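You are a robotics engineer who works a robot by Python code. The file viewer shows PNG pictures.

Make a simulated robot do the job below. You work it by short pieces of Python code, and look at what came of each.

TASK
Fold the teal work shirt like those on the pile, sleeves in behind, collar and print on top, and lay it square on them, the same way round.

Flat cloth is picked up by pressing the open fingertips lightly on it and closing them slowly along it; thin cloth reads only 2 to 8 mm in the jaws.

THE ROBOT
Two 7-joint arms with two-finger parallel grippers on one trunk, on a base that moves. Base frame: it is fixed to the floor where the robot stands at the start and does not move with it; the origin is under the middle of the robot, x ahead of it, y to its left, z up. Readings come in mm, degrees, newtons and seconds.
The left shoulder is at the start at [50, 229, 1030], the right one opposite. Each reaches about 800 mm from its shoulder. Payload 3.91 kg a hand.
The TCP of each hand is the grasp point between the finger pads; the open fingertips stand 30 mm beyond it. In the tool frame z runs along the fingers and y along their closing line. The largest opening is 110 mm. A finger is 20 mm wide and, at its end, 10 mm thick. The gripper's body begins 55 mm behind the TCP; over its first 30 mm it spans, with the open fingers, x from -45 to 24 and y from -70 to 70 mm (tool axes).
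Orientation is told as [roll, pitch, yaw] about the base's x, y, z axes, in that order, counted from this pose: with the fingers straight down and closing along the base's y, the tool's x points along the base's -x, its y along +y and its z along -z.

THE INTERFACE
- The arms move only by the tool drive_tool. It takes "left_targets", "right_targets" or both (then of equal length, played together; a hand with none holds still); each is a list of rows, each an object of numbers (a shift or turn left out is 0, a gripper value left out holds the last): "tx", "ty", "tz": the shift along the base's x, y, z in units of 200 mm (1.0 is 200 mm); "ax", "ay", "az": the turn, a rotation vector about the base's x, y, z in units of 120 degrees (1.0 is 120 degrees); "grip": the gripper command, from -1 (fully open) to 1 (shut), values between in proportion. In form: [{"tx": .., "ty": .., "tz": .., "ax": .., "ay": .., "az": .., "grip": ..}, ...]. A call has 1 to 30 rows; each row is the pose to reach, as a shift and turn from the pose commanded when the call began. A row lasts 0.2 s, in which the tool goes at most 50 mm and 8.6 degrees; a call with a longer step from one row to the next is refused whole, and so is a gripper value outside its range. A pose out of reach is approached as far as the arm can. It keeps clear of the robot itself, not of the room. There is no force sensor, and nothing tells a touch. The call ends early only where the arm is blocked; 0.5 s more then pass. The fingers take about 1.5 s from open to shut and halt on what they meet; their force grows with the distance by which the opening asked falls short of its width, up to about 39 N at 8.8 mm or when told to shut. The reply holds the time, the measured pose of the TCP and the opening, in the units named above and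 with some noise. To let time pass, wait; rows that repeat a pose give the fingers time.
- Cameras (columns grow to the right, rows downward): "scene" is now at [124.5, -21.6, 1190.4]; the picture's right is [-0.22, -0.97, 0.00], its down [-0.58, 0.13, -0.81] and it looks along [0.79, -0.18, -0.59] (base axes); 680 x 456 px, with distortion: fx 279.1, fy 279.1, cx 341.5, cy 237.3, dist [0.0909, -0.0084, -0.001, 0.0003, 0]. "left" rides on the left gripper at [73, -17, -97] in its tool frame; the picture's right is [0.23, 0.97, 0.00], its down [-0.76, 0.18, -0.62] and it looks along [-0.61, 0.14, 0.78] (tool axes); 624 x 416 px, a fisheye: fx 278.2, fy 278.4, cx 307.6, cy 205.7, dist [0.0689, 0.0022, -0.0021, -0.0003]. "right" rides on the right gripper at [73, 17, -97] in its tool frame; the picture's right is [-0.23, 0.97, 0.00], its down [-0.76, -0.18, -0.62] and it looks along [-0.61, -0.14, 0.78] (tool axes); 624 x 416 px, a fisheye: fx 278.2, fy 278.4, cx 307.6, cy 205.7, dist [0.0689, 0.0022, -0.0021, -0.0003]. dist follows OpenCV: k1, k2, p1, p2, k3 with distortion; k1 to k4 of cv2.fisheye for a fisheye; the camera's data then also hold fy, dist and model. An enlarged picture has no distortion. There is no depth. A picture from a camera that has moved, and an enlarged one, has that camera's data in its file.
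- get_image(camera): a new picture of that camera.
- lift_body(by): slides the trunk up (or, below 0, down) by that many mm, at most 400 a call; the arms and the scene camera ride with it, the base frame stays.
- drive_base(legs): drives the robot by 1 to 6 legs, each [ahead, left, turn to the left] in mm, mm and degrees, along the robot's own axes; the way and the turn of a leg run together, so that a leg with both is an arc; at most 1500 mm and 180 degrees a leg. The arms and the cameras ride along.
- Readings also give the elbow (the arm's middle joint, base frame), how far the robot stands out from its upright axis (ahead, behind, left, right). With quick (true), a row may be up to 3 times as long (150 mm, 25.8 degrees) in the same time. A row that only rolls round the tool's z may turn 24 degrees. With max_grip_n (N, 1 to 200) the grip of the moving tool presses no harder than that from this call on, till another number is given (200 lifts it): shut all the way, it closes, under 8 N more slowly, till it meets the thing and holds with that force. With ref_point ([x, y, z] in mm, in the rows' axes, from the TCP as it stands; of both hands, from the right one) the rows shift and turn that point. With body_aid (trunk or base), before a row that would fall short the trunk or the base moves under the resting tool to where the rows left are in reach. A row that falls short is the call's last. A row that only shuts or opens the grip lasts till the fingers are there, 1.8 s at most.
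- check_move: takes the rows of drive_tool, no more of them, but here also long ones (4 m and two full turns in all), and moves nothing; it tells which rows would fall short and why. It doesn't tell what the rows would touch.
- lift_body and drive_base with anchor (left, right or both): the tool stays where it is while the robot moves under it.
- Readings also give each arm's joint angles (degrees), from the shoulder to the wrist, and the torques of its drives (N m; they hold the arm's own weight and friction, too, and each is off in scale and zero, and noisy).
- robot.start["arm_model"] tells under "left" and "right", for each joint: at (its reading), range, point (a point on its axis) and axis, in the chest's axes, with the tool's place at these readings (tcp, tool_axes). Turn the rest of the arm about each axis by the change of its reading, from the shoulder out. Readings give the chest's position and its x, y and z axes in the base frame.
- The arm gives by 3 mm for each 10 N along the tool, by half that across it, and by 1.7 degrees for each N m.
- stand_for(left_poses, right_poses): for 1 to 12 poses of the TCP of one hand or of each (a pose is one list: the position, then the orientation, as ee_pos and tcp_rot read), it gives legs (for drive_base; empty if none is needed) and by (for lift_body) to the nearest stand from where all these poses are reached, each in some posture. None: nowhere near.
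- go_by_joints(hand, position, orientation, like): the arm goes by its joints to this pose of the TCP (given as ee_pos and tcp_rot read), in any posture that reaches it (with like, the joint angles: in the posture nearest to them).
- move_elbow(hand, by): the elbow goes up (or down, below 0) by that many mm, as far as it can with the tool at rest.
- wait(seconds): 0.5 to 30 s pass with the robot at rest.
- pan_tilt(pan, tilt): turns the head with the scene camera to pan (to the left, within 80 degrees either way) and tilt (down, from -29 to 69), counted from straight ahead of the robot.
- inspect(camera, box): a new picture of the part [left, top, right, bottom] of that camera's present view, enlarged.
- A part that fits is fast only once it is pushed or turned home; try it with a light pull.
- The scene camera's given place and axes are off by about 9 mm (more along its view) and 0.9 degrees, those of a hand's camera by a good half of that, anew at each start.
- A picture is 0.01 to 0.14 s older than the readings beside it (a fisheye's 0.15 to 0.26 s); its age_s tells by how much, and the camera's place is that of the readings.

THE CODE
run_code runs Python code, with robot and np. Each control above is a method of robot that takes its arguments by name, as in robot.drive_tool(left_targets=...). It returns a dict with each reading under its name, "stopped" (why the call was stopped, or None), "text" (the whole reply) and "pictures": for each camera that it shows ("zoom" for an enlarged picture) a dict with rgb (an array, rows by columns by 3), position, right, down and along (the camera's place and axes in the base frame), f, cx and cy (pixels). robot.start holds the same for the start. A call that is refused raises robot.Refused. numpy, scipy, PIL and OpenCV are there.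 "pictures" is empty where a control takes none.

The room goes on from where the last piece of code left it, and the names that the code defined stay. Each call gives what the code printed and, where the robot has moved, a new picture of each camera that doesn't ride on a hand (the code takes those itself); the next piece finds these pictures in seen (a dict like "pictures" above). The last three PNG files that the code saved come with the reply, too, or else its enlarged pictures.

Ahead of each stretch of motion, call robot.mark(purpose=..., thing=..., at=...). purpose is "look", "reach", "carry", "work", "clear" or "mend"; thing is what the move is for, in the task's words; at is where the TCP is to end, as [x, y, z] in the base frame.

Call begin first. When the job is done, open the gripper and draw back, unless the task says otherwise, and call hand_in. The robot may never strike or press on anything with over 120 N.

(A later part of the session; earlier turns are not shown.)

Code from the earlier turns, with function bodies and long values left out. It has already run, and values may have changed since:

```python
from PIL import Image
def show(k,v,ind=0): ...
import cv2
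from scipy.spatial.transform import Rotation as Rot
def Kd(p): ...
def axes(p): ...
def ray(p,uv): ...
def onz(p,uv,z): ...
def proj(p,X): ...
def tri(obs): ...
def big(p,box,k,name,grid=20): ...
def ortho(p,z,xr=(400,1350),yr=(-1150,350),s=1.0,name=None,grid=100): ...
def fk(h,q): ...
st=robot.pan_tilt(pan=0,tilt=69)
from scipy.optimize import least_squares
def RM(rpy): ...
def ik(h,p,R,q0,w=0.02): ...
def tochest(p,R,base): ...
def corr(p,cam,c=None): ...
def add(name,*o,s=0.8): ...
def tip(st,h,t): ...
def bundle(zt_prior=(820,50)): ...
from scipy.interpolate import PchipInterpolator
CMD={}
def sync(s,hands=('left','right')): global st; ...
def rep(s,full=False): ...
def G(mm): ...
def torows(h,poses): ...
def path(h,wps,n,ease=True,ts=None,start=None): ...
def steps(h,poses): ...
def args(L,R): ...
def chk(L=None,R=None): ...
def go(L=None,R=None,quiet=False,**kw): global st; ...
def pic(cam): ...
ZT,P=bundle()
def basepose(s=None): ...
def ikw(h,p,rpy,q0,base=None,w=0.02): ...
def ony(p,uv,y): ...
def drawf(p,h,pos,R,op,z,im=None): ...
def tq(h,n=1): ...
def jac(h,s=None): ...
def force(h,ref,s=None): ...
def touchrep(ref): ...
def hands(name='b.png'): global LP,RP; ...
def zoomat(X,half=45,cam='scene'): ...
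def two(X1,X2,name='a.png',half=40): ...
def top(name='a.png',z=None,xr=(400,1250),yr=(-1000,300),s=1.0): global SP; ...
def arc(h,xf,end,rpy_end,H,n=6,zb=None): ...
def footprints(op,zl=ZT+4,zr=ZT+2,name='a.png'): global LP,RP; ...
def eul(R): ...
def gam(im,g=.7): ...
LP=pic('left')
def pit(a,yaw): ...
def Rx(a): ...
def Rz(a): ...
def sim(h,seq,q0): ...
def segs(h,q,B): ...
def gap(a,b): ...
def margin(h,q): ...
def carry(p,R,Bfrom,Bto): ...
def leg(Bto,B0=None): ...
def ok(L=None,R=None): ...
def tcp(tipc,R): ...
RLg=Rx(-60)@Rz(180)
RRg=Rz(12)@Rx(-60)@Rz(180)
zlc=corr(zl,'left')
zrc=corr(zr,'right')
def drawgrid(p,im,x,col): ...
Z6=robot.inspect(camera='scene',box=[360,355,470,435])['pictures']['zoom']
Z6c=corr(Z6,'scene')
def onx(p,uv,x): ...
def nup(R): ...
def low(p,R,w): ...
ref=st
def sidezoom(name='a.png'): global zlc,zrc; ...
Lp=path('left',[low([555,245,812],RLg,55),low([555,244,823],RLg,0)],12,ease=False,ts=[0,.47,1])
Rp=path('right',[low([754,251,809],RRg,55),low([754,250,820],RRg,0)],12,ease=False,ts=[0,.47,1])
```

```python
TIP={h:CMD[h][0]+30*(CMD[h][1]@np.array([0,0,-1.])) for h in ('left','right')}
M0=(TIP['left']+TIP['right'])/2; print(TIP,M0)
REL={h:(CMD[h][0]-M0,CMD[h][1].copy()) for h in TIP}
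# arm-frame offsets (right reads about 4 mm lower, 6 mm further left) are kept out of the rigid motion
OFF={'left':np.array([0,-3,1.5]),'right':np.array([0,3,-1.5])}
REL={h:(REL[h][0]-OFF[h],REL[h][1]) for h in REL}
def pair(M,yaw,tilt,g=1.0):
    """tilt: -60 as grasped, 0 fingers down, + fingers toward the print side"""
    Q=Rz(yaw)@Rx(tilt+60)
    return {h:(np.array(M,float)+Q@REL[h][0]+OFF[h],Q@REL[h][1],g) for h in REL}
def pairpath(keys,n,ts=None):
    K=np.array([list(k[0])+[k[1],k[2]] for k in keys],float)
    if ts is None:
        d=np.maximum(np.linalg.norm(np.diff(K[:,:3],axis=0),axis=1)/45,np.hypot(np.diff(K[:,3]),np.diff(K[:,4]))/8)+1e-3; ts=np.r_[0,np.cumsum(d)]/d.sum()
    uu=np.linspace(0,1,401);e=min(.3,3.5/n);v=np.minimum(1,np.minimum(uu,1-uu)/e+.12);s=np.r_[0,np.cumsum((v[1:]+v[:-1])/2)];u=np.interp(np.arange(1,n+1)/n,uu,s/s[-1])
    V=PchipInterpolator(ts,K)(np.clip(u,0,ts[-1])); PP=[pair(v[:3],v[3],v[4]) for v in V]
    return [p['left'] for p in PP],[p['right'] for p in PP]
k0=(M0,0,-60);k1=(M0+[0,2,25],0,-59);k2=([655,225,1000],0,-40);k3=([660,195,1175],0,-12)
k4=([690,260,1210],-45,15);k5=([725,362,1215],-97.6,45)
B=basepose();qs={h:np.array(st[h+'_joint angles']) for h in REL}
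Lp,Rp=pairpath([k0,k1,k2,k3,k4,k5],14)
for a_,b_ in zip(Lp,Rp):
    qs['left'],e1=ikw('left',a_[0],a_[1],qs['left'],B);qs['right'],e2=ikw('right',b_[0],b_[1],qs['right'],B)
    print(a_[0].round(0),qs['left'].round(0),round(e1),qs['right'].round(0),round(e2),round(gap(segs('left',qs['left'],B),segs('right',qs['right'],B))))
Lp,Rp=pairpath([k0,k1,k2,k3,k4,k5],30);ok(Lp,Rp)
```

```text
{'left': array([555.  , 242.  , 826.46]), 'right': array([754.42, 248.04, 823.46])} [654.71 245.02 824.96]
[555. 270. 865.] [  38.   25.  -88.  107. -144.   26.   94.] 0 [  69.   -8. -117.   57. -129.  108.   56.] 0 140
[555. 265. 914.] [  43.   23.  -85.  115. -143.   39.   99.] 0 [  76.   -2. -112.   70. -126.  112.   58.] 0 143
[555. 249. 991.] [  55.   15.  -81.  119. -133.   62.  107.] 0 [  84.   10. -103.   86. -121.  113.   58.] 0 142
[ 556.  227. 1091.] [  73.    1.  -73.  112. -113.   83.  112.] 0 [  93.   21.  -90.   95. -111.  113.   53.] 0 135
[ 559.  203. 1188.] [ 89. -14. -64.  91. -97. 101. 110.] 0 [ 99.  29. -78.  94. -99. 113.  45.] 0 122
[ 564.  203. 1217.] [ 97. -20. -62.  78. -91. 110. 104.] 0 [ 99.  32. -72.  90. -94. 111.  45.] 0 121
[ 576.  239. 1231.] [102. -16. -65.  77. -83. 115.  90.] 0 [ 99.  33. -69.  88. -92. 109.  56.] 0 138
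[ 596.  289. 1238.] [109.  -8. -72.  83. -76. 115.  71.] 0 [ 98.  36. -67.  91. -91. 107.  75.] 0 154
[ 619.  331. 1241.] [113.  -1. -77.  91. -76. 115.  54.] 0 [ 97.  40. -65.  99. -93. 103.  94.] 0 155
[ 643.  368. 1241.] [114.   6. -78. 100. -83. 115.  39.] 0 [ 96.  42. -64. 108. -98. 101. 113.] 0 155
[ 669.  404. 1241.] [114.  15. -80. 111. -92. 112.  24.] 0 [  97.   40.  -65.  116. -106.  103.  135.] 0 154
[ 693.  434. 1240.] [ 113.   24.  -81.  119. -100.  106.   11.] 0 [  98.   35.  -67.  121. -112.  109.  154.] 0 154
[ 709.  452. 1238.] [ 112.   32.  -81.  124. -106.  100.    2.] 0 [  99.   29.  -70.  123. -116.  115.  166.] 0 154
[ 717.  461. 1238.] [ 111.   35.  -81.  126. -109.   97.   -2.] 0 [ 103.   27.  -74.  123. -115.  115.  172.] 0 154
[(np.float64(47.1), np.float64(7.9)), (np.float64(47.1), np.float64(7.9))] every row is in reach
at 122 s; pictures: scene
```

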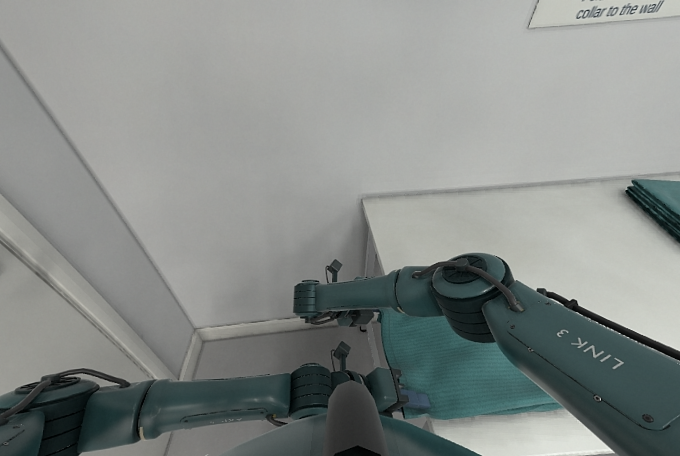

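```python
U=np.array([np.cos(np.radians(15)),-np.sin(np.radians(15)),0]);V_=np.array([np.sin(np.radians(15)),np.cos(np.radians(15)),0])
PC=np.array([940,-740.5,0]);v0=PC@V_;print('v0',v0,[ (n,round(P[n]@U),round(P[n]@V_)) for n in ('pFL','pFR','pNL','pCL','bCL','bCR')])
def onpile(u,z,dv=0): return U*u+V_*(v0+dv)+[0,0,z]
for dv,yb in ((0,-15),(-50,-15),(50,-15)):
  pb=onpile(440,0,dv);B3=(pb[0],pb[1],yb,1230);print('base',np.round(B3))
  q2={h:qs[h].copy() for h in qs}
  for u,z_,t in ((930,1215,35),(1240,1200,55),(1200,1080,58),(1080,960,60),(945,885,60),(880,910,60)):
    pp=pair(onpile(u,z_),-105,t)
    q2['left'],e1=ikw('left',pp['left'][0],pp['left'][1],q2['left'],B3);q2['right'],e2=ikw('right',pp['right'][0],pp['right'][1],q2['right'],B3)
    print('  ',u,z_,q2['left'].round(0),round(e1),q2['right'].round(0),round(e2),round(gap(segs('left',q2['left'],B3),segs('right',q2['right'],B3))),segs('right',q2['right'],B3)[1].round(0))
```

```text
v0 -471.9781719706856 [('pFL', 1255, -336), ('pFR', 1249, -607), ('pNL', 945, -334), ('pCL', 898, -397), ('bCL', 909, -400), ('bCR', 903, -545)]
base [ 303. -570.  -15. 1230.]
   930 1215 [ 109.   33.  -80.  111. -102.   96.  -14.] 0 [ 102.   25.  -73.  108. -111.  112.  161.] 0 154 [ 535. -985. 1296.]
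   1240 1200 [ 100.    4.  -90.   35. -117.   52.  -50.] 0 [  98.   -3.  -87.   27. -130.   59.  129.] 0 154 [ 596. -845. 1276.]
   1200 1080 [  89.   17.  -94.   63. -141.   51.  -22.] 0 [  87.   10.  -93.   58. -147.   62.  155.] 0 154 [ 580. -918. 1215.]
   1080 960 [  85.   25. -113.   93. -164.   61.   13.] 0 [  74.   21.  -96.   87. -164.   76.  172.] 15 155 [ 543. -968. 1147.]
   945 885 [  96.    7. -147.  111. -164.   77.   55.] 7 [  64.   26.  -96.  106. -164.   89.  172.] 66 160 [ 510. -986. 1104.]
   880 910 [  98.    6. -147.  125. -164.   89.   60.] 2 [  62.   29.  -93.  121. -164.  101.  172.] 75 171 [ 498. -994. 1097.]
base [ 290. -618.  -15. 1230.]
   930 1215 [ 109.   42.  -80.  114. -101.   94.  -20.] 0 [ 103.   16.  -74.  102. -112.  113.  164.] 0 154 [ 547. -992. 1303.]
   1240 1200 [  99.   12.  -89.   41. -117.   52.  -52.] 0 [  99.  -17.  -87.    8. -127.   54.  124.] 6 158 [ 585. -820. 1275.]
   1200 1080 [  87.   24.  -92.   67. -141.   49.  -26.] 0 [  88.    1.  -95.   49. -146.   62.  156.] 0 154 [ 582. -920. 1218.]
   1080 960 [  95.   28. -127.   96. -164.   54.   24.] 0 [  74.   13.  -96.   81. -164.   78.  172.] 15 154 [ 550. -975. 1141.]
   945 885 [  98.   15. -147.  114. -164.   75.   51.] 26 [  64.   17.  -96.  100. -164.   92.  172.] 66 136 [ 522. -991. 1096.]
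   880 910 [  99.   14. -147.  128. -164.   88.   55.] 24 [  62.   18.  -93.  114. -164.  105.  172.] 75 142 [ 514. -997. 1088.]
base [ 316. -521.  -15. 1230.]
   930 1215 [ 110.   24.  -81.  106. -103.   96.  -10.] 0 [ 101.   34.  -72.  113. -110.  111.  157.] 0 154 [ 517. -975. 1289.]
   1240 1200 [ 100.   -7.  -91.   21. -115.   51.  -52.] 0 [  98.    6.  -85.   37. -131.   60.  129.] 0 154 [ 598. -850. 1273.]
   1200 1080 [  90.    9.  -97.   57. -140.   52.  -20.] 0 [  86.   18.  -90.   63. -149.   61.  152.] 0 154 [ 575. -908. 1208.]
   1080 960 [  80.   18. -106.   88. -164.   65.    9.] 0 [  75.   29.  -97.   92. -164.   72.  172.] 15 155 [ 531. -955. 1156.]
   945 885 [  90.    6. -139.  106. -164.   80.   48.] 0 [  65.   36.  -96.  111. -164.   84.  172.] 66 170 [ 492. -976. 1116.]
   880 910 [  91.    5. -137.  120. -162.   93.   51.] 0 [  62.   39.  -93.  126. -164.   96.  172.] 74 176 [ 475. -987. 1111.]
at 122 s; pictures: none, as the robot has not moved
```

```python
def test(ub,dv,cz,seq,verbose=False):
    pb=onpile(ub,0,dv);B3=(pb[0],pb[1],-15,cz);q2={'left':np.array([105,25,-82,90,-105,85,-25.]),'right':np.array([100,20,-78,90,-112,95,150.])};out=[]
    for u,z_,t in seq:
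        pp=pair(onpile(u,z_),-105,t);e=0
        for h in q2:
            q2[h],e1=ikw(h,pp[h][0],pp[h][1],q2[h],B3);e=max(e,e1)
        out.append((round(e),round(margin('left',q2['left'])),round(margin('right',q2['right']))))
        if verbose: print('  ',u,z_,t,q2['left'].round(0),q2['right'].round(0),round(e))
    print(ub,dv,cz,np.round(pb[:2]),out)
for cz in (1230,1170,1110):
  for ub,dv in ((440,20),(460,20)):
    for tf in (35,45):
        print(tf,end=' ');test(ub,dv,cz,((1000,1215,35),(1235,1195,58),(1195,1070,55),(1080,955,48),(945,885,tf),(900,905,tf)))
```

```text
35 440 20 1230 [ 308. -550.] [(0, 25, 13), (0, 16, 16), (0, 28, 19), (0, 17, 3), (0, 19, 0), (0, 18, 0)]
45 440 20 1230 [ 308. -550.] [(0, 25, 13), (0, 16, 16), (0, 28, 19), (0, 17, 3), (9, 3, 0), (15, 2, 0)]
35 460 20 1230 [ 327. -556.] [(0, 23, 11), (0, 27, 27), (0, 26, 16), (0, 15, 1), (0, 17, 0), (0, 17, 0)]
45 460 20 1230 [ 327. -556.] [(0, 23, 11), (0, 27, 27), (0, 26, 16), (0, 15, 1), (14, 2, 0), (20, 1, 0)]
35 440 20 1170 [ 308. -550.] [(0, 20, 9), (0, 7, 9), (0, 34, 23), (0, 24, 6), (0, 27, 0), (0, 23, 0)]
45 440 20 1170 [ 308. -550.] [(0, 20, 9), (0, 7, 9), (0, 34, 23), (0, 24, 6), (0, 12, 0), (0, 12, 0)]
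35 460 20 1170 [ 327. -556.] [(0, 19, 7), (0, 20, 21), (0, 32, 20), (0, 23, 4), (0, 26, 0), (0, 19, 0)]
45 460 20 1170 [ 327. -556.] [(0, 19, 7), (0, 20, 21), (0, 32, 20), (0, 23, 4), (0, 11, 0), (0, 11, 0)]
35 440 20 1110 [ 308. -550.] [(0, 16, 6), (2, -17, -16), (0, 32, 29), (0, 31, 10), (0, 30, 0), (0, 20, 0)]
45 440 20 1110 [ 308. -550.] [(0, 16, 6), (2, -17, -16), (0, 32, 29), (0, 31, 10), (0, 21, 0), (0, 15, 0)]
35 460 20 1110 [ 327. -556.] [(0, 15, 4), (0, 8, 10), (0, 38, 26), (0, 30, 8), (0, 26, 0), (0, 17, 0)]
45 460 20 1110 [ 327. -556.] [(0, 15, 4), (0, 8, 10), (0, 38, 26), (0, 30, 8), (0, 20, 0), (0, 12, 0)]
at 122 s; pictures: none, as the robot has not moved
```

```python
robot.mark(purpose='carry',thing='folded teal work shirt, lift it by the shoulders',at=[560,205,1205])
k3=([662,200,1180],0,-12)
Lp,Rp=pairpath([k0,k1,k2,k3],20)
if ok(Lp,Rp): go(Lp,Rp)
hands();Image.fromarray(gam(pic('scene')['rgb'])).resize((1190,798)).save('a.png')
```

```text
[(np.float64(22.3), np.float64(3.4)), (np.float64(22.2), np.float64(3.4))] every row is in reach
t 126.8 stopped None base [279.6, 425.7, -7.6] chest [279.6, 424.1, 1230.9] out [580.0, 300.0, 300.0, 430.0]
  left [562.2, 203.1, 1211.3] [12.0, -0.1, 179.9] open 6.6 q [101.9, -13.3, -69.6, 84.0, -83.5, 97.0, 107.8] elb [633.9, 517.2, 1298.8]
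  right [756.0, 208.8, 1207.5] [12.6, 9.1, -171.9] open 6.5 q [115.7, 30.4, -96.2, 91.3, -83.2, 98.9, 44.2] elb [529.0, 17.8, 1349.0]
at 127 s; pictures: scene, b.png, a.png
```

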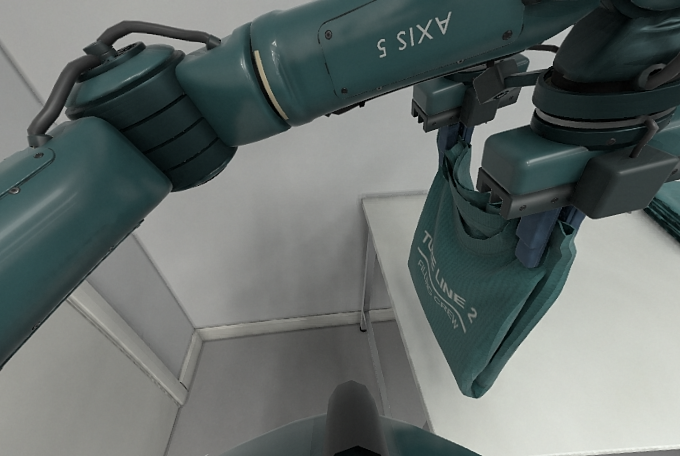

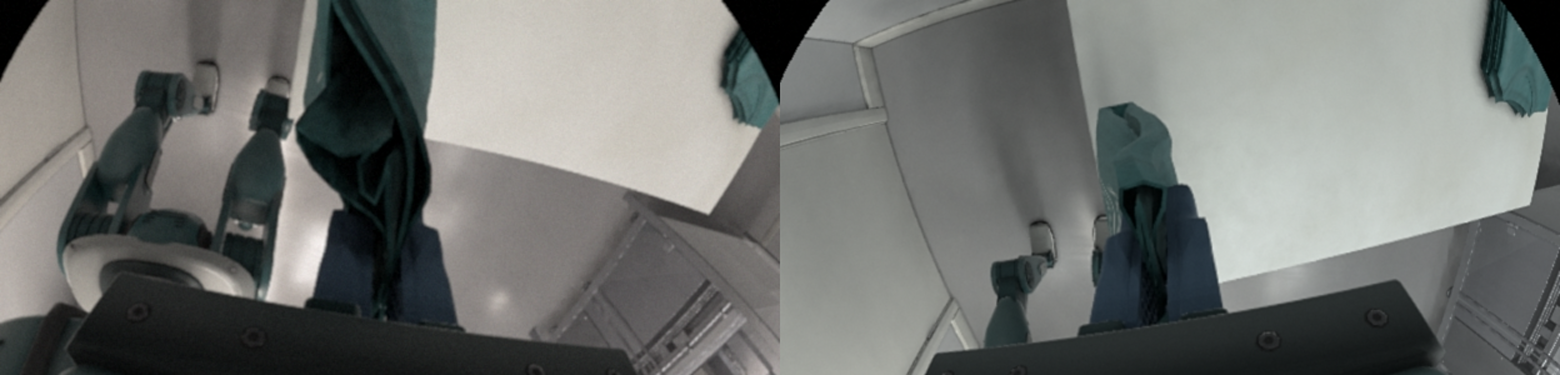

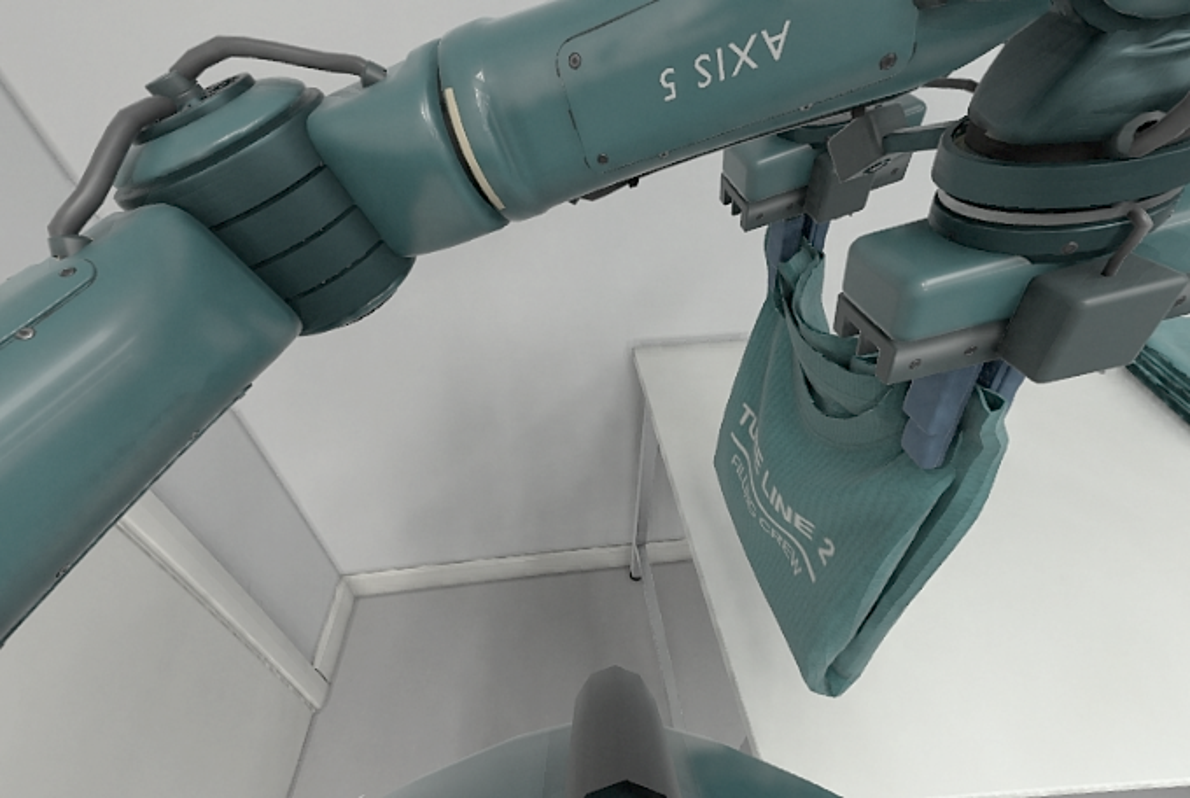

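```python
k4=([715,265,1212],-45,15);k5=([770,358,1218],-97.6,38)
robot.mark(purpose='carry',thing='folded teal work shirt, to the pile',at=list(onpile(930,1240)))
Lp,Rp=pairpath([k3,k4,k5],22)
if ok(Lp,Rp):
    go(Lp,Rp)
hands()
pb=onpile(448,0,10);B3=(pb[0],pb[1],-15,1230);print(B3,leg(B3))
```

```text
[(np.float64(18.2), np.float64(5.7)), (np.float64(11.6), np.float64(5.7))] every row is in reach
t 132.0 stopped None base [279.6, 425.7, -7.6] chest [279.7, 424.1, 1229.8] out [510.0, 300.0, 450.0, 410.0]
  left [764.7, 456.3, 1243.0] [-38.1, 0.0, 82.4] open 6.4 q [122.6, 33.8, -95.6, 112.1, -97.5, 83.8, -11.0] elb [604.8, 768.9, 1373.0]
  right [738.7, 270.3, 1239.2] [-38.3, 12.1, 80.7] open 6.4 q [124.1, 26.5, -98.3, 109.2, -98.5, 92.1, 167.4] elb [519.0, 39.0, 1388.0]
(np.float64(313.16602084984163), np.float64(-562.187579694227), -15, 1230) [226.5, -961.2, -7.4]
at 132 s; pictures: scene, b.png
```

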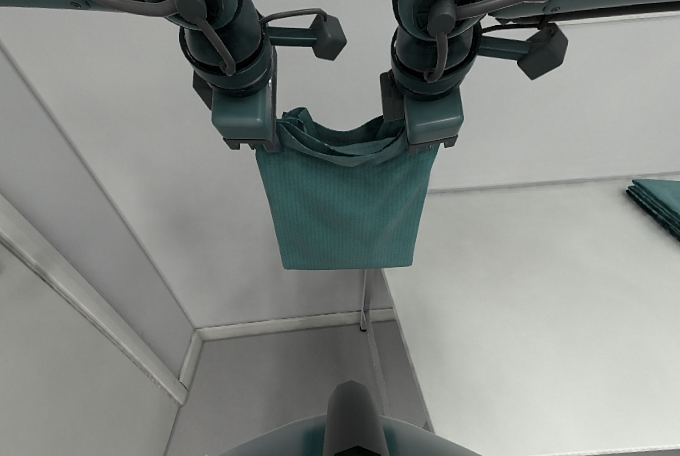

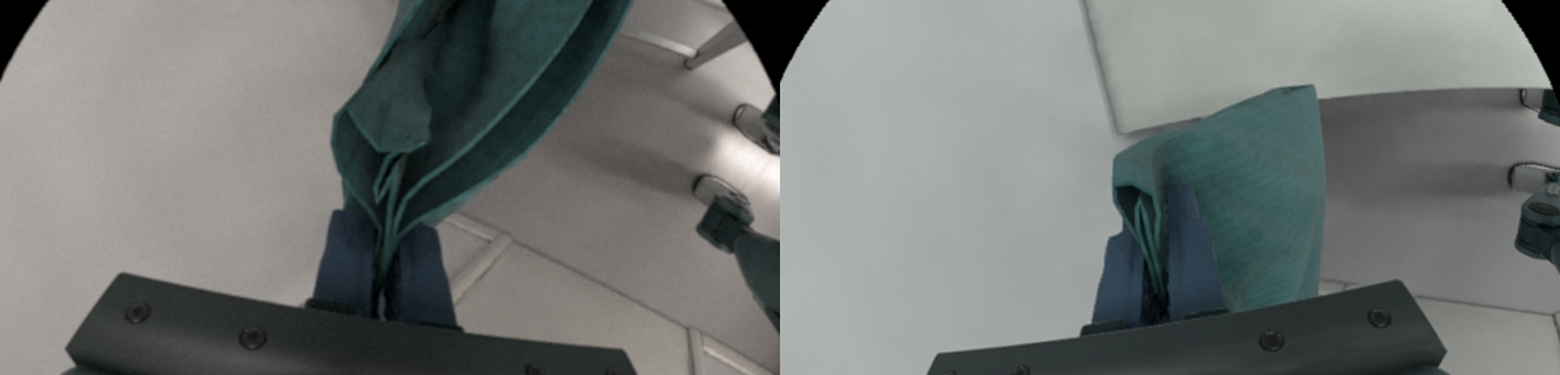

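```python
def onplane(p,uv,n,d):
    v=ray(p,uv);o=np.array(p['position'],float);return o+v*((d-o@n)/(v@n))[:,None]
SP=corr(pic('scene'),'scene');n=Rz(-7.6)@np.array([1.,0,0])
bt=onplane(SP,[(283,269),(412,265)],n,np.array(k5[0])@n+12);print(bt,np.linalg.norm(bt[0]-bt[1]),bt.mean(0)-k5[0])
if bt[:,2].min()>880:
    B0=basepose();s=robot.drive_base(legs=[leg(B3)]);sync(s);rep(s);B1_=basepose()
    Mn,_=carry(k5[0],np.eye(3),B0,B1_);print(Mn,Mn@U,Mn@V_-v0,B1_)
    hands();top(z=866,xr=(600,1250),yr=(-1050,-450),s=1.5,name='a.png')
```

```text
[[798.4  480.1  938.  ]
 [762.87 213.87 953.44]] 269.03275876171165 [  10.64  -11.02 -272.28]
t 137.1 stopped stopped in leg 1: the robot was blocked (the scanner: something stands in the base's way); the commanded pose is now the measured one base [288.5, 375.2, -8.0] chest [284.0, 375.7, 1229.8] out [510.0, 300.0, 450.0, 410.0]
  left [768.9, 404.6, 1243.1] [-38.1, 0.1, 82.1] open 6.4 q [122.6, 33.7, -95.6, 112.1, -97.5, 83.8, -10.8] elb [611.9, 718.0, 1373.1]
  right [742.4, 218.9, 1239.2] [-38.2, 12.1, 80.5] open 6.4 q [124.1, 26.5, -98.2, 109.2, -98.5, 92.0, 167.2] elb [521.0, -11.0, 1387.8]
[ 773.89  306.63 1218.  ] 668.1586590134261 968.4609575783616 (284.0, 375.7, np.float64(-7.984250027251509), 1229.8)
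at 137 s; pictures: scene, b.png, a.png
```

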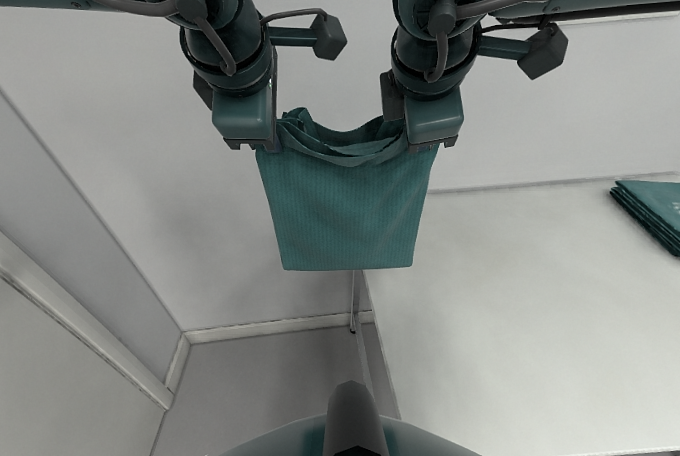

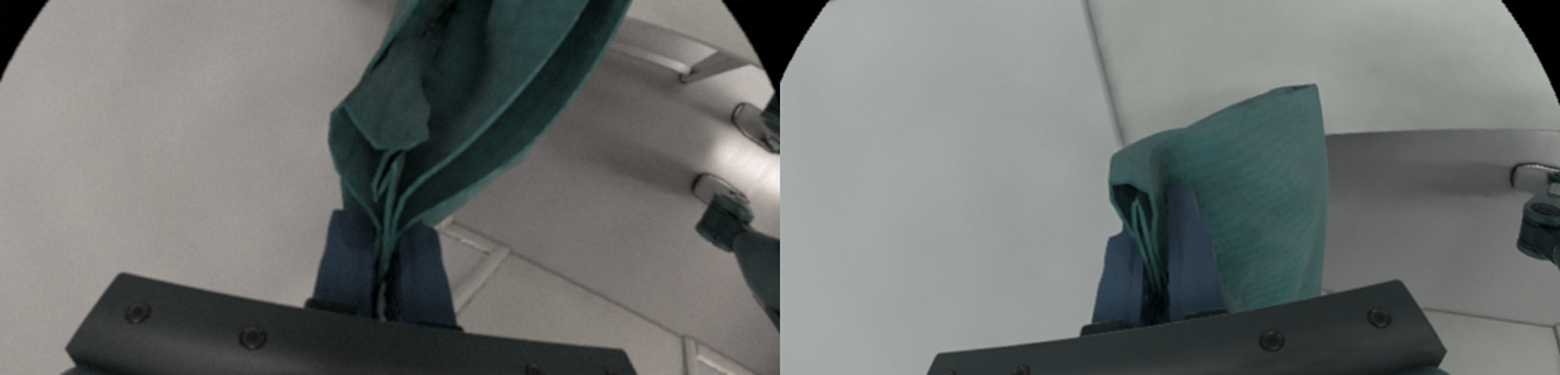

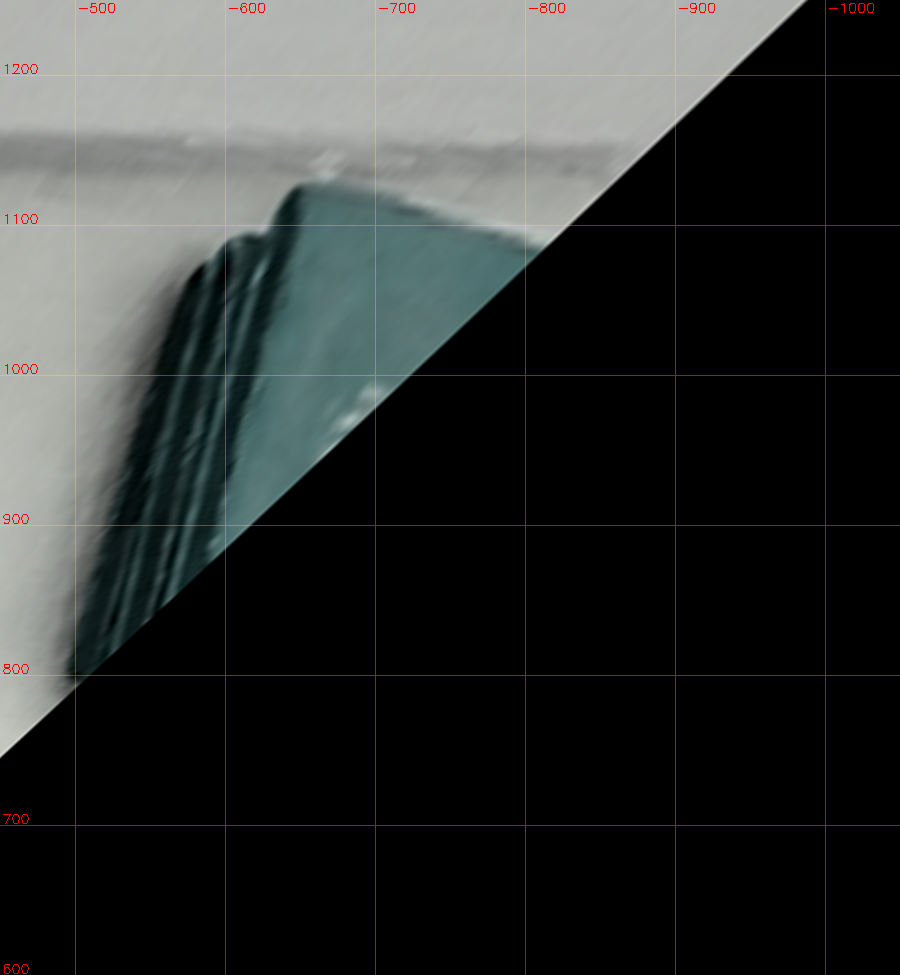

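```python
robot.mark(purpose='carry',thing='folded teal work shirt, round the table leg to the pile',at=list(onpile(940,1240)))
Bm=(170,250,-15,1230);B0=basepose()
legs=[leg(Bm),leg(B3,Bm)];print(legs)
s=robot.drive_base(legs=legs);sync(s);rep(s);B1_=basepose()
def pairnow():
    yaw=np.degrees(np.arctan2(*(CMD['left'][0]-CMD['right'][0])[[1,0]]))
    def f(x):
        pp=pair(x[:3],x[3],x[4]);return np.concatenate([np.r_[pp[h][0]-CMD[h][0],np.degrees(Rot.from_matrix(pp[h][1]@CMD[h][1].T).as_rotvec())*3] for h in pp])
    r=least_squares(f,np.r_[(CMD['left'][0]+CMD['right'][0])/2,-105,40]);print('pair',r.x,'u',r.x[:3]@U,'dv',r.x[:3]@V_-v0,'res',np.abs(r.fun).max());return (r.x[:3],r.x[3],r.x[4])
kn=pairnow()
hands();top(z=866,xr=(600,1250),yr=(-1050,-450),s=1.5,name='a.png')
```

```text
[[-86.7, -146.0, -7.0], [348.5, -747.5, 0.0]]
t 149.7 stopped stopped in leg 2: the robot was blocked (the scanner: something stands in the base's way); the commanded pose is now the measured one base [324.9, -553.3, -14.6] chest [325.3, -552.8, 1230.1] out [510.0, 300.0, 450.0, 410.0]
  left [810.1, -580.3, 1243.0] [-38.1, 0.1, 75.5] open 6.4 q [122.6, 33.7, -95.6, 112.1, -97.5, 83.8, -10.8] elb [691.0, -251.0, 1373.2]
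  right [762.5, -761.5, 1239.4] [-38.3, 12.1, 73.9] open 6.4 q [124.1, 26.5, -98.2, 109.2, -98.5, 92.0, 167.3] elb [515.9, -964.1, 1387.9]
pair [ 803.52 -678.11 1217.88 -104.4    38.11] u 951.6503322726555 dv 24.939570417955736 res 0.6504205447415816
at 150 s; pictures: scene, b.png, a.png
```

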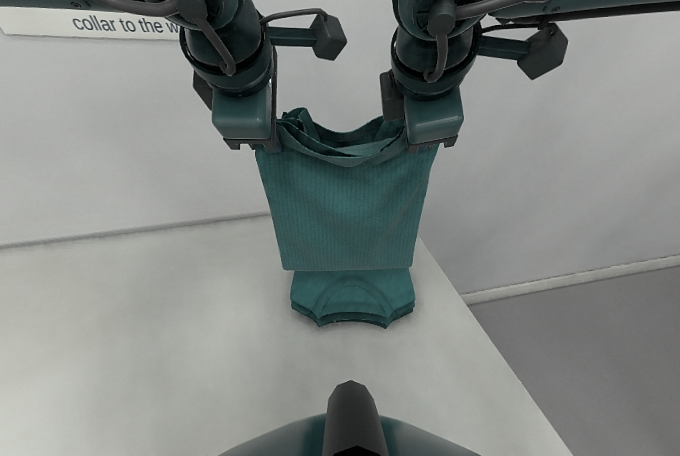

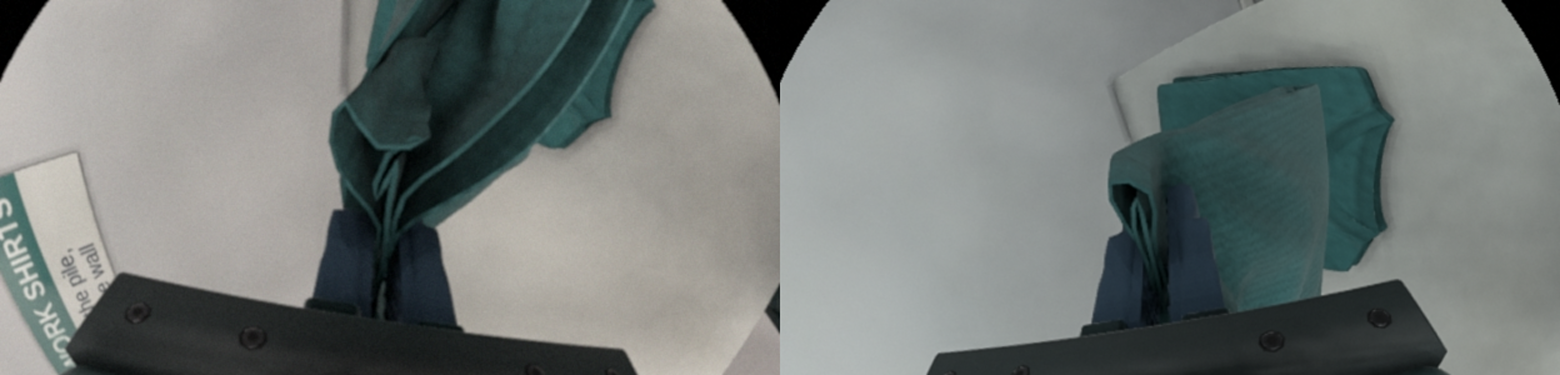

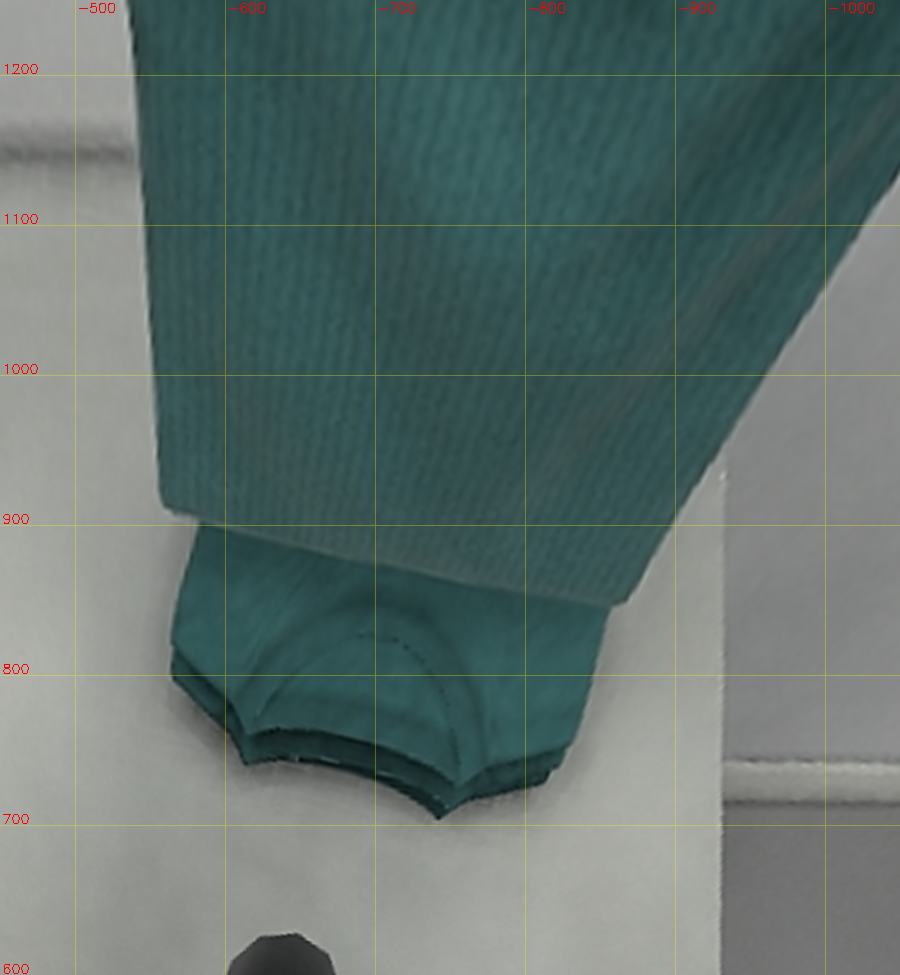

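```python
RPc=corr(RP,'right')
im=ortho(RPc,866,xr=(650,1200),yr=(-1000,-500),s=1.6,grid=50);Image.fromarray(gam(im)).save('a.png')
big(dict(rgb=gam(RP['rgb'])),(270,30,520,260),4,'b.png',20)
big(dict(rgb=gam(SP['rgb'])),(240,90,460,340),4,'c.png',20)
```

```text
at 150 s; pictures: a.png, b.png, c.png
```

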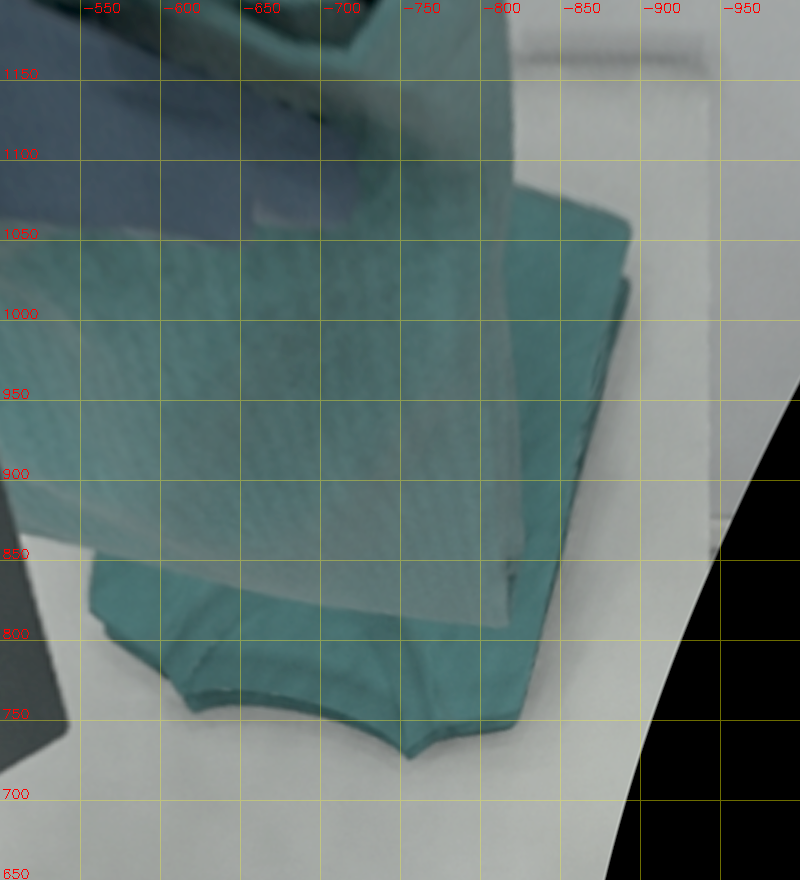

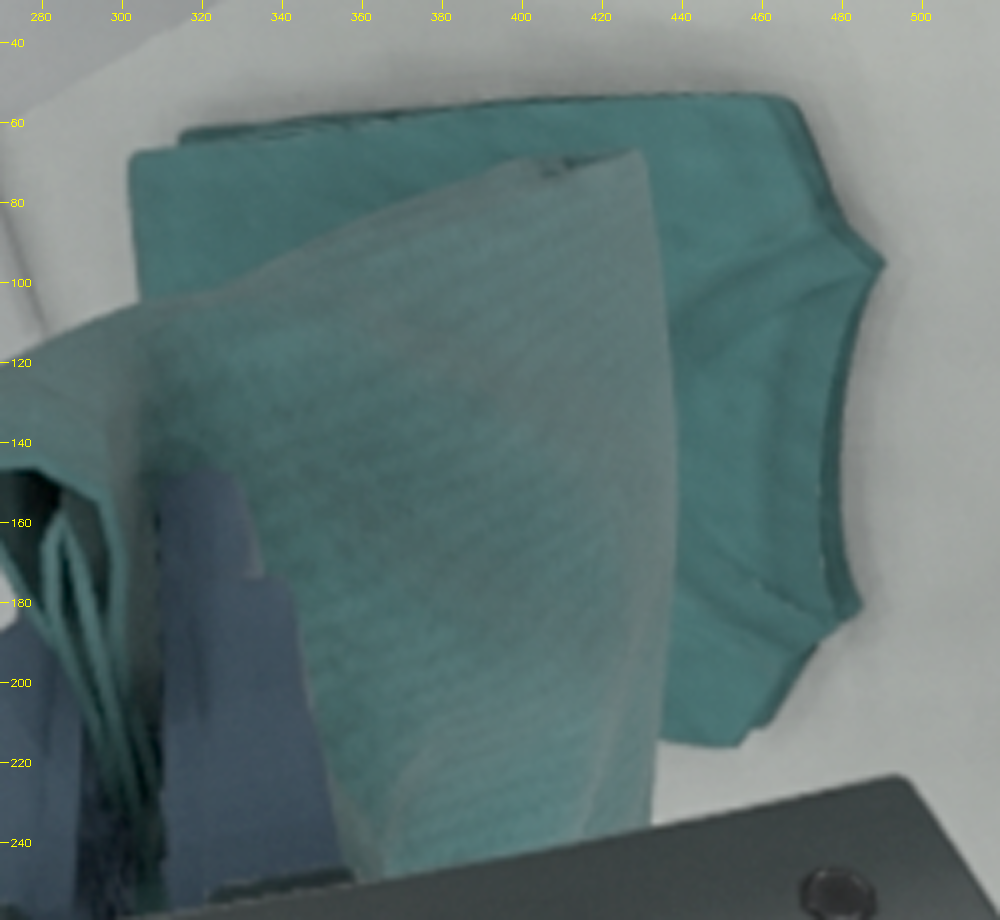

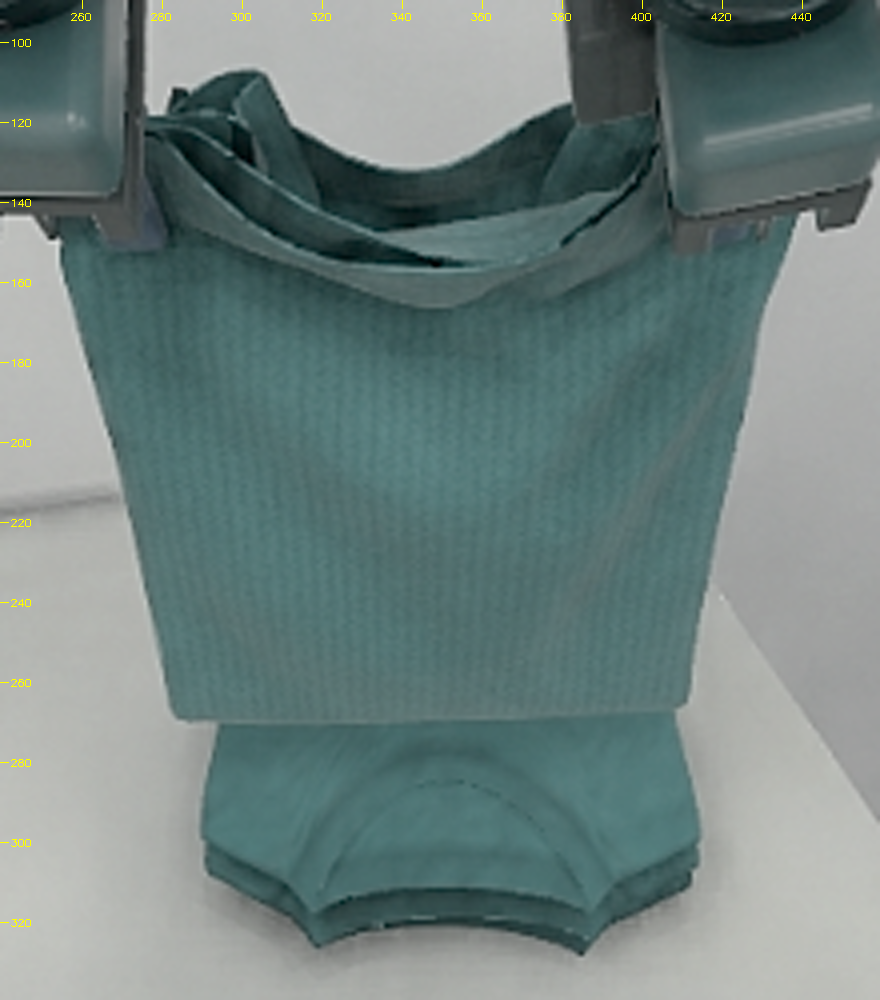

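```python
X,e=tri([(RPc,(429.5,67.5)),(SP,(412,265.5))]);print(X,e,'rel u,v,z',(X-kn[0])@U,(X-kn[0])@V_,X[2]-kn[0][2])
bt=onplane(SP,[(283,269),(412,265.5)],U,X@U);print(bt,(bt-kn[0])@V_,np.linalg.norm(bt[0]-bt[1]))
for n_,a_,b_ in (('NR',(464,54),(414.5,298)),('NL',(454,215.5),(290,297)),('CL',(477,184),(318.5,317))):
    X,e=tri([(RPc,a_),(SP,b_)]);print(n_,X,e,X@U,X@V_-v0)
YW=-104.5
def K(u,z,t,dv=4): return (onpile(u,z,dv),YW,t)
Lp,Rp=pairpath([kn,K(1130,1205,50),K(1245,1180,58)],12);ok(Lp,Rp)
L2_,R2_=pairpath([K(1245,1180,58),K(1238,1135,57),K(1170,1030,52),K(1060,940,45),K(955,890,38)],18);ok(Lp+L2_,Rp+R2_)
```

```text
[ 779.38 -815.59  956.39] [4.3, 4.3] rel u,v,z 12.268110497010156 -139.04624556081234 -261.4883342400292
[[ 847.76 -560.39  937.33]
 [ 778.25 -819.82  953.3 ]] [ 125.16 -143.42] 269.0513751521293
NR [ 747.5  -822.83  883.23] [1.1, 1.1] 934.9976807943206 -129.34645076332163
NL [ 812.98 -565.59  883.1 ] [0.9, 0.9] 931.6652289296231 136.07757725052346
CL [ 768.89 -615.53  858.42] [2.5, 2.5] 901.9974465261868 76.4230339195177
[(np.float64(31.6), np.float64(2.2)), (np.float64(31.6), np.float64(2.2))] every row is in reach
[(np.float64(31.6), np.float64(2.2)), (np.float64(31.6), np.float64(2.2))] every row is in reach
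at 150 s; pictures: scene
```

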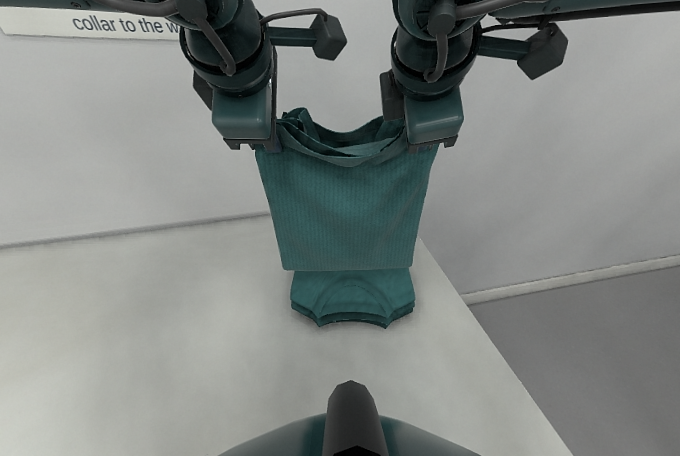

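```python
YW=-103.3
def K(u,z,t,dv=11): return (onpile(u,z,dv),YW,t)
ka=K(1240,1178,56)
robot.mark(purpose='carry',thing='folded teal work shirt, lay it on the pile',at=list(onpile(936,915,11)))
Lp,Rp=pairpath([kn,K(1130,1203,49),ka],18)
if ok(Lp,Rp): go(Lp,Rp)
hands();SP=corr(pic('scene'),'scene');RPc=corr(RP,'right')
Z7=zoomat(onpile(1150,900),70);Image.fromarray(gam(Z7['rgb'])).resize((1190,796)).save('a.png')
big(dict(rgb=gam(RP['rgb'])),(270,0,624,300),3,'c.png',20)
```

```text
[(np.float64(19.0), np.float64(1.2)), (np.float64(19.1), np.float64(1.2))] every row is in reach
t 154.4 stopped None base [324.9, -553.3, -14.6] chest [325.3, -552.8, 1230.0] out [790.0, 300.0, 320.0, 320.0]
  left [1077.6, -666.3, 1197.0] [-56.0, -0.1, 76.7] open 6.4 q [102.5, 7.5, -102.0, 47.6, -117.2, 51.4, -34.3] elb [729.9, -400.0, 1292.9]
  right [1032.3, -849.3, 1192.7] [-56.3, 10.8, 71.5] open 6.4 q [102.6, 6.8, -104.5, 46.2, -121.5, 56.1, 141.9] elb [605.1, -879.8, 1292.0]
at 155 s; pictures: scene, b.png, a.png, c.png
```

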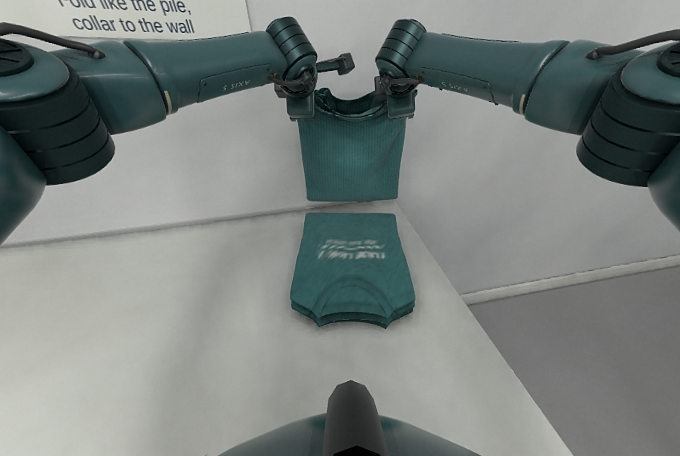

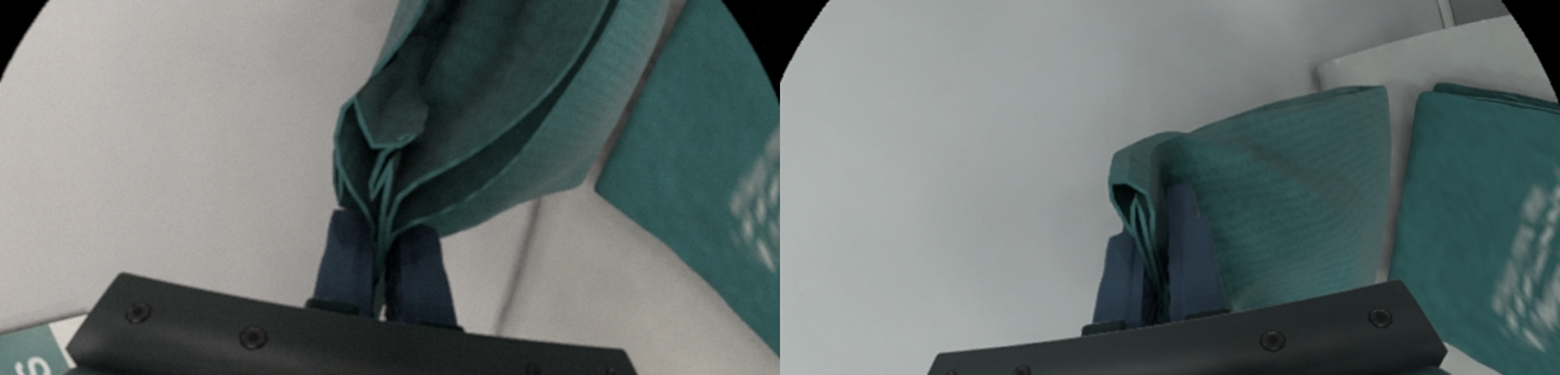

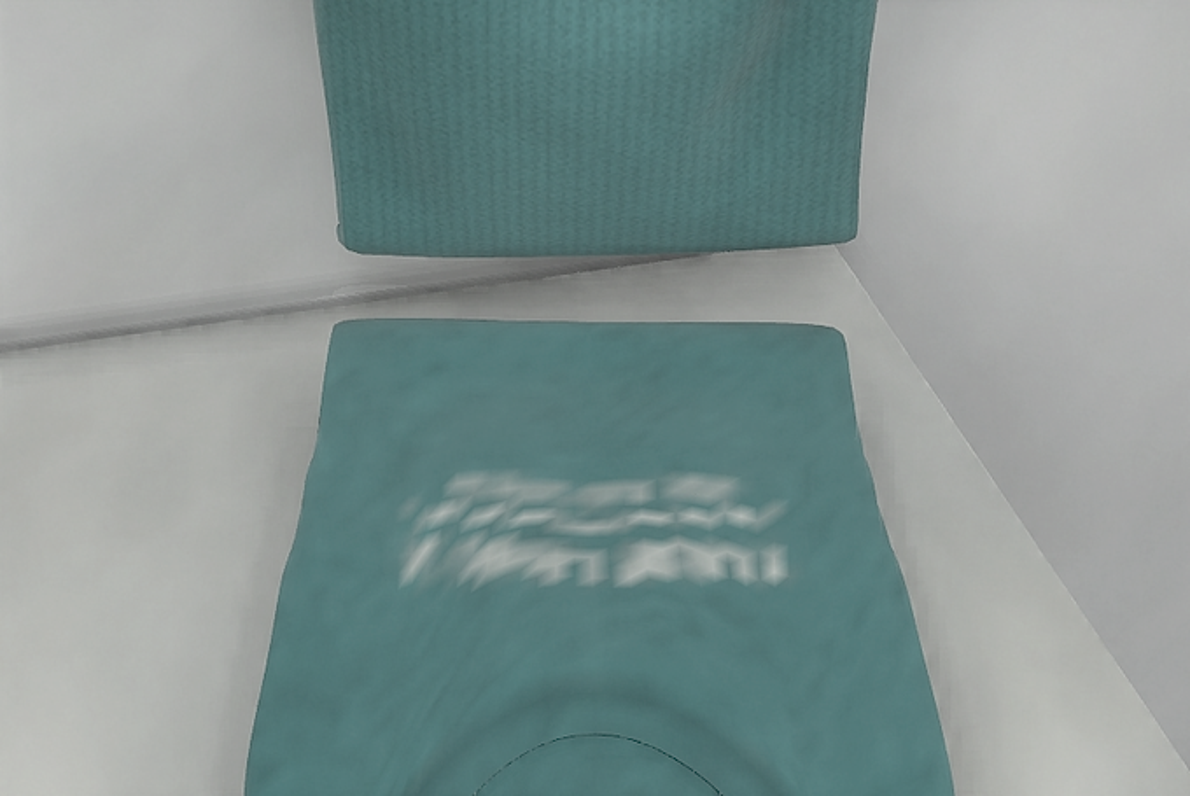

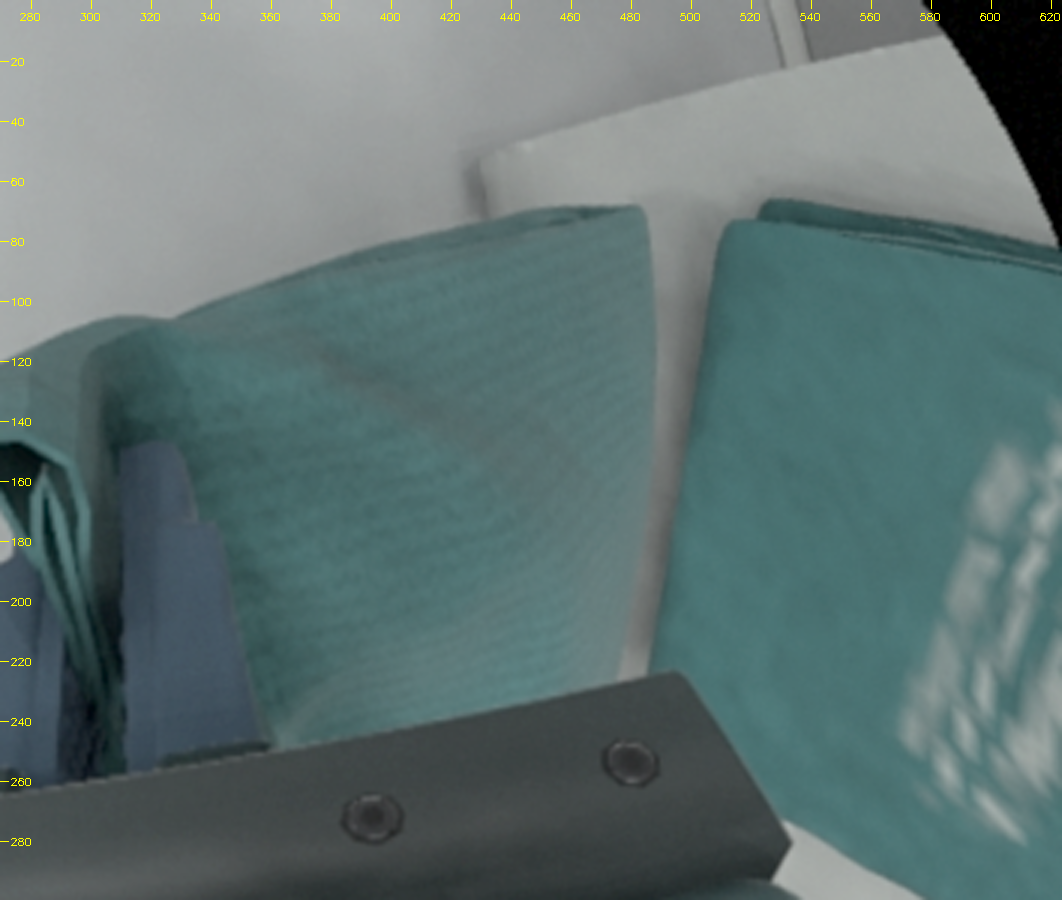

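```python
Z7c=corr(Z7,'scene');LPc=corr(LP,'left')
def uvz(X): return np.array([X@U,X@V_-v0,X[2]]).round(1)
for n_,p_,a_,b_ in (('pack R',RPc,(484,69),(857,238)),('pile R',RPc,(512,74),(843,331)),('pack L',LPc,(466,147),(343,247)),('pile L',LPc,(476,151),(334,324))):
    X,e=tri([(p_,a_),(Z7c,np.array(b_)/1.75)]);print(n_,uvz(X),e)
for z_ in (866,874): print([uvz(x) for x in onz(SP,[(305,213),(396,215),(290,297),(414.5,298)],z_)])
```

```text
pack R [1264.9 -129.1  919.2] [6.1, 6.1]
pile R [1246.5 -125.   873.2] [6.8, 6.8]
pack L [1258.3  128.3  911.3] [2.4, 2.4]
pile L [1258.4  137.4  861.5] [1.9, 1.9]
[array([1254.1,  141.4,  866. ]), array([1249. , -135.2,  866. ]), array([944.8, 140.7, 866. ]), array([ 946.9, -135.5,  866. ])]
[array([1243.6,  139.6,  874. ]), array([1238.5, -132.7,  874. ]), array([939. , 138.9, 874. ]), array([ 941.1, -133. ,  874. ])]
at 155 s; pictures: none, as the robot has not moved
```

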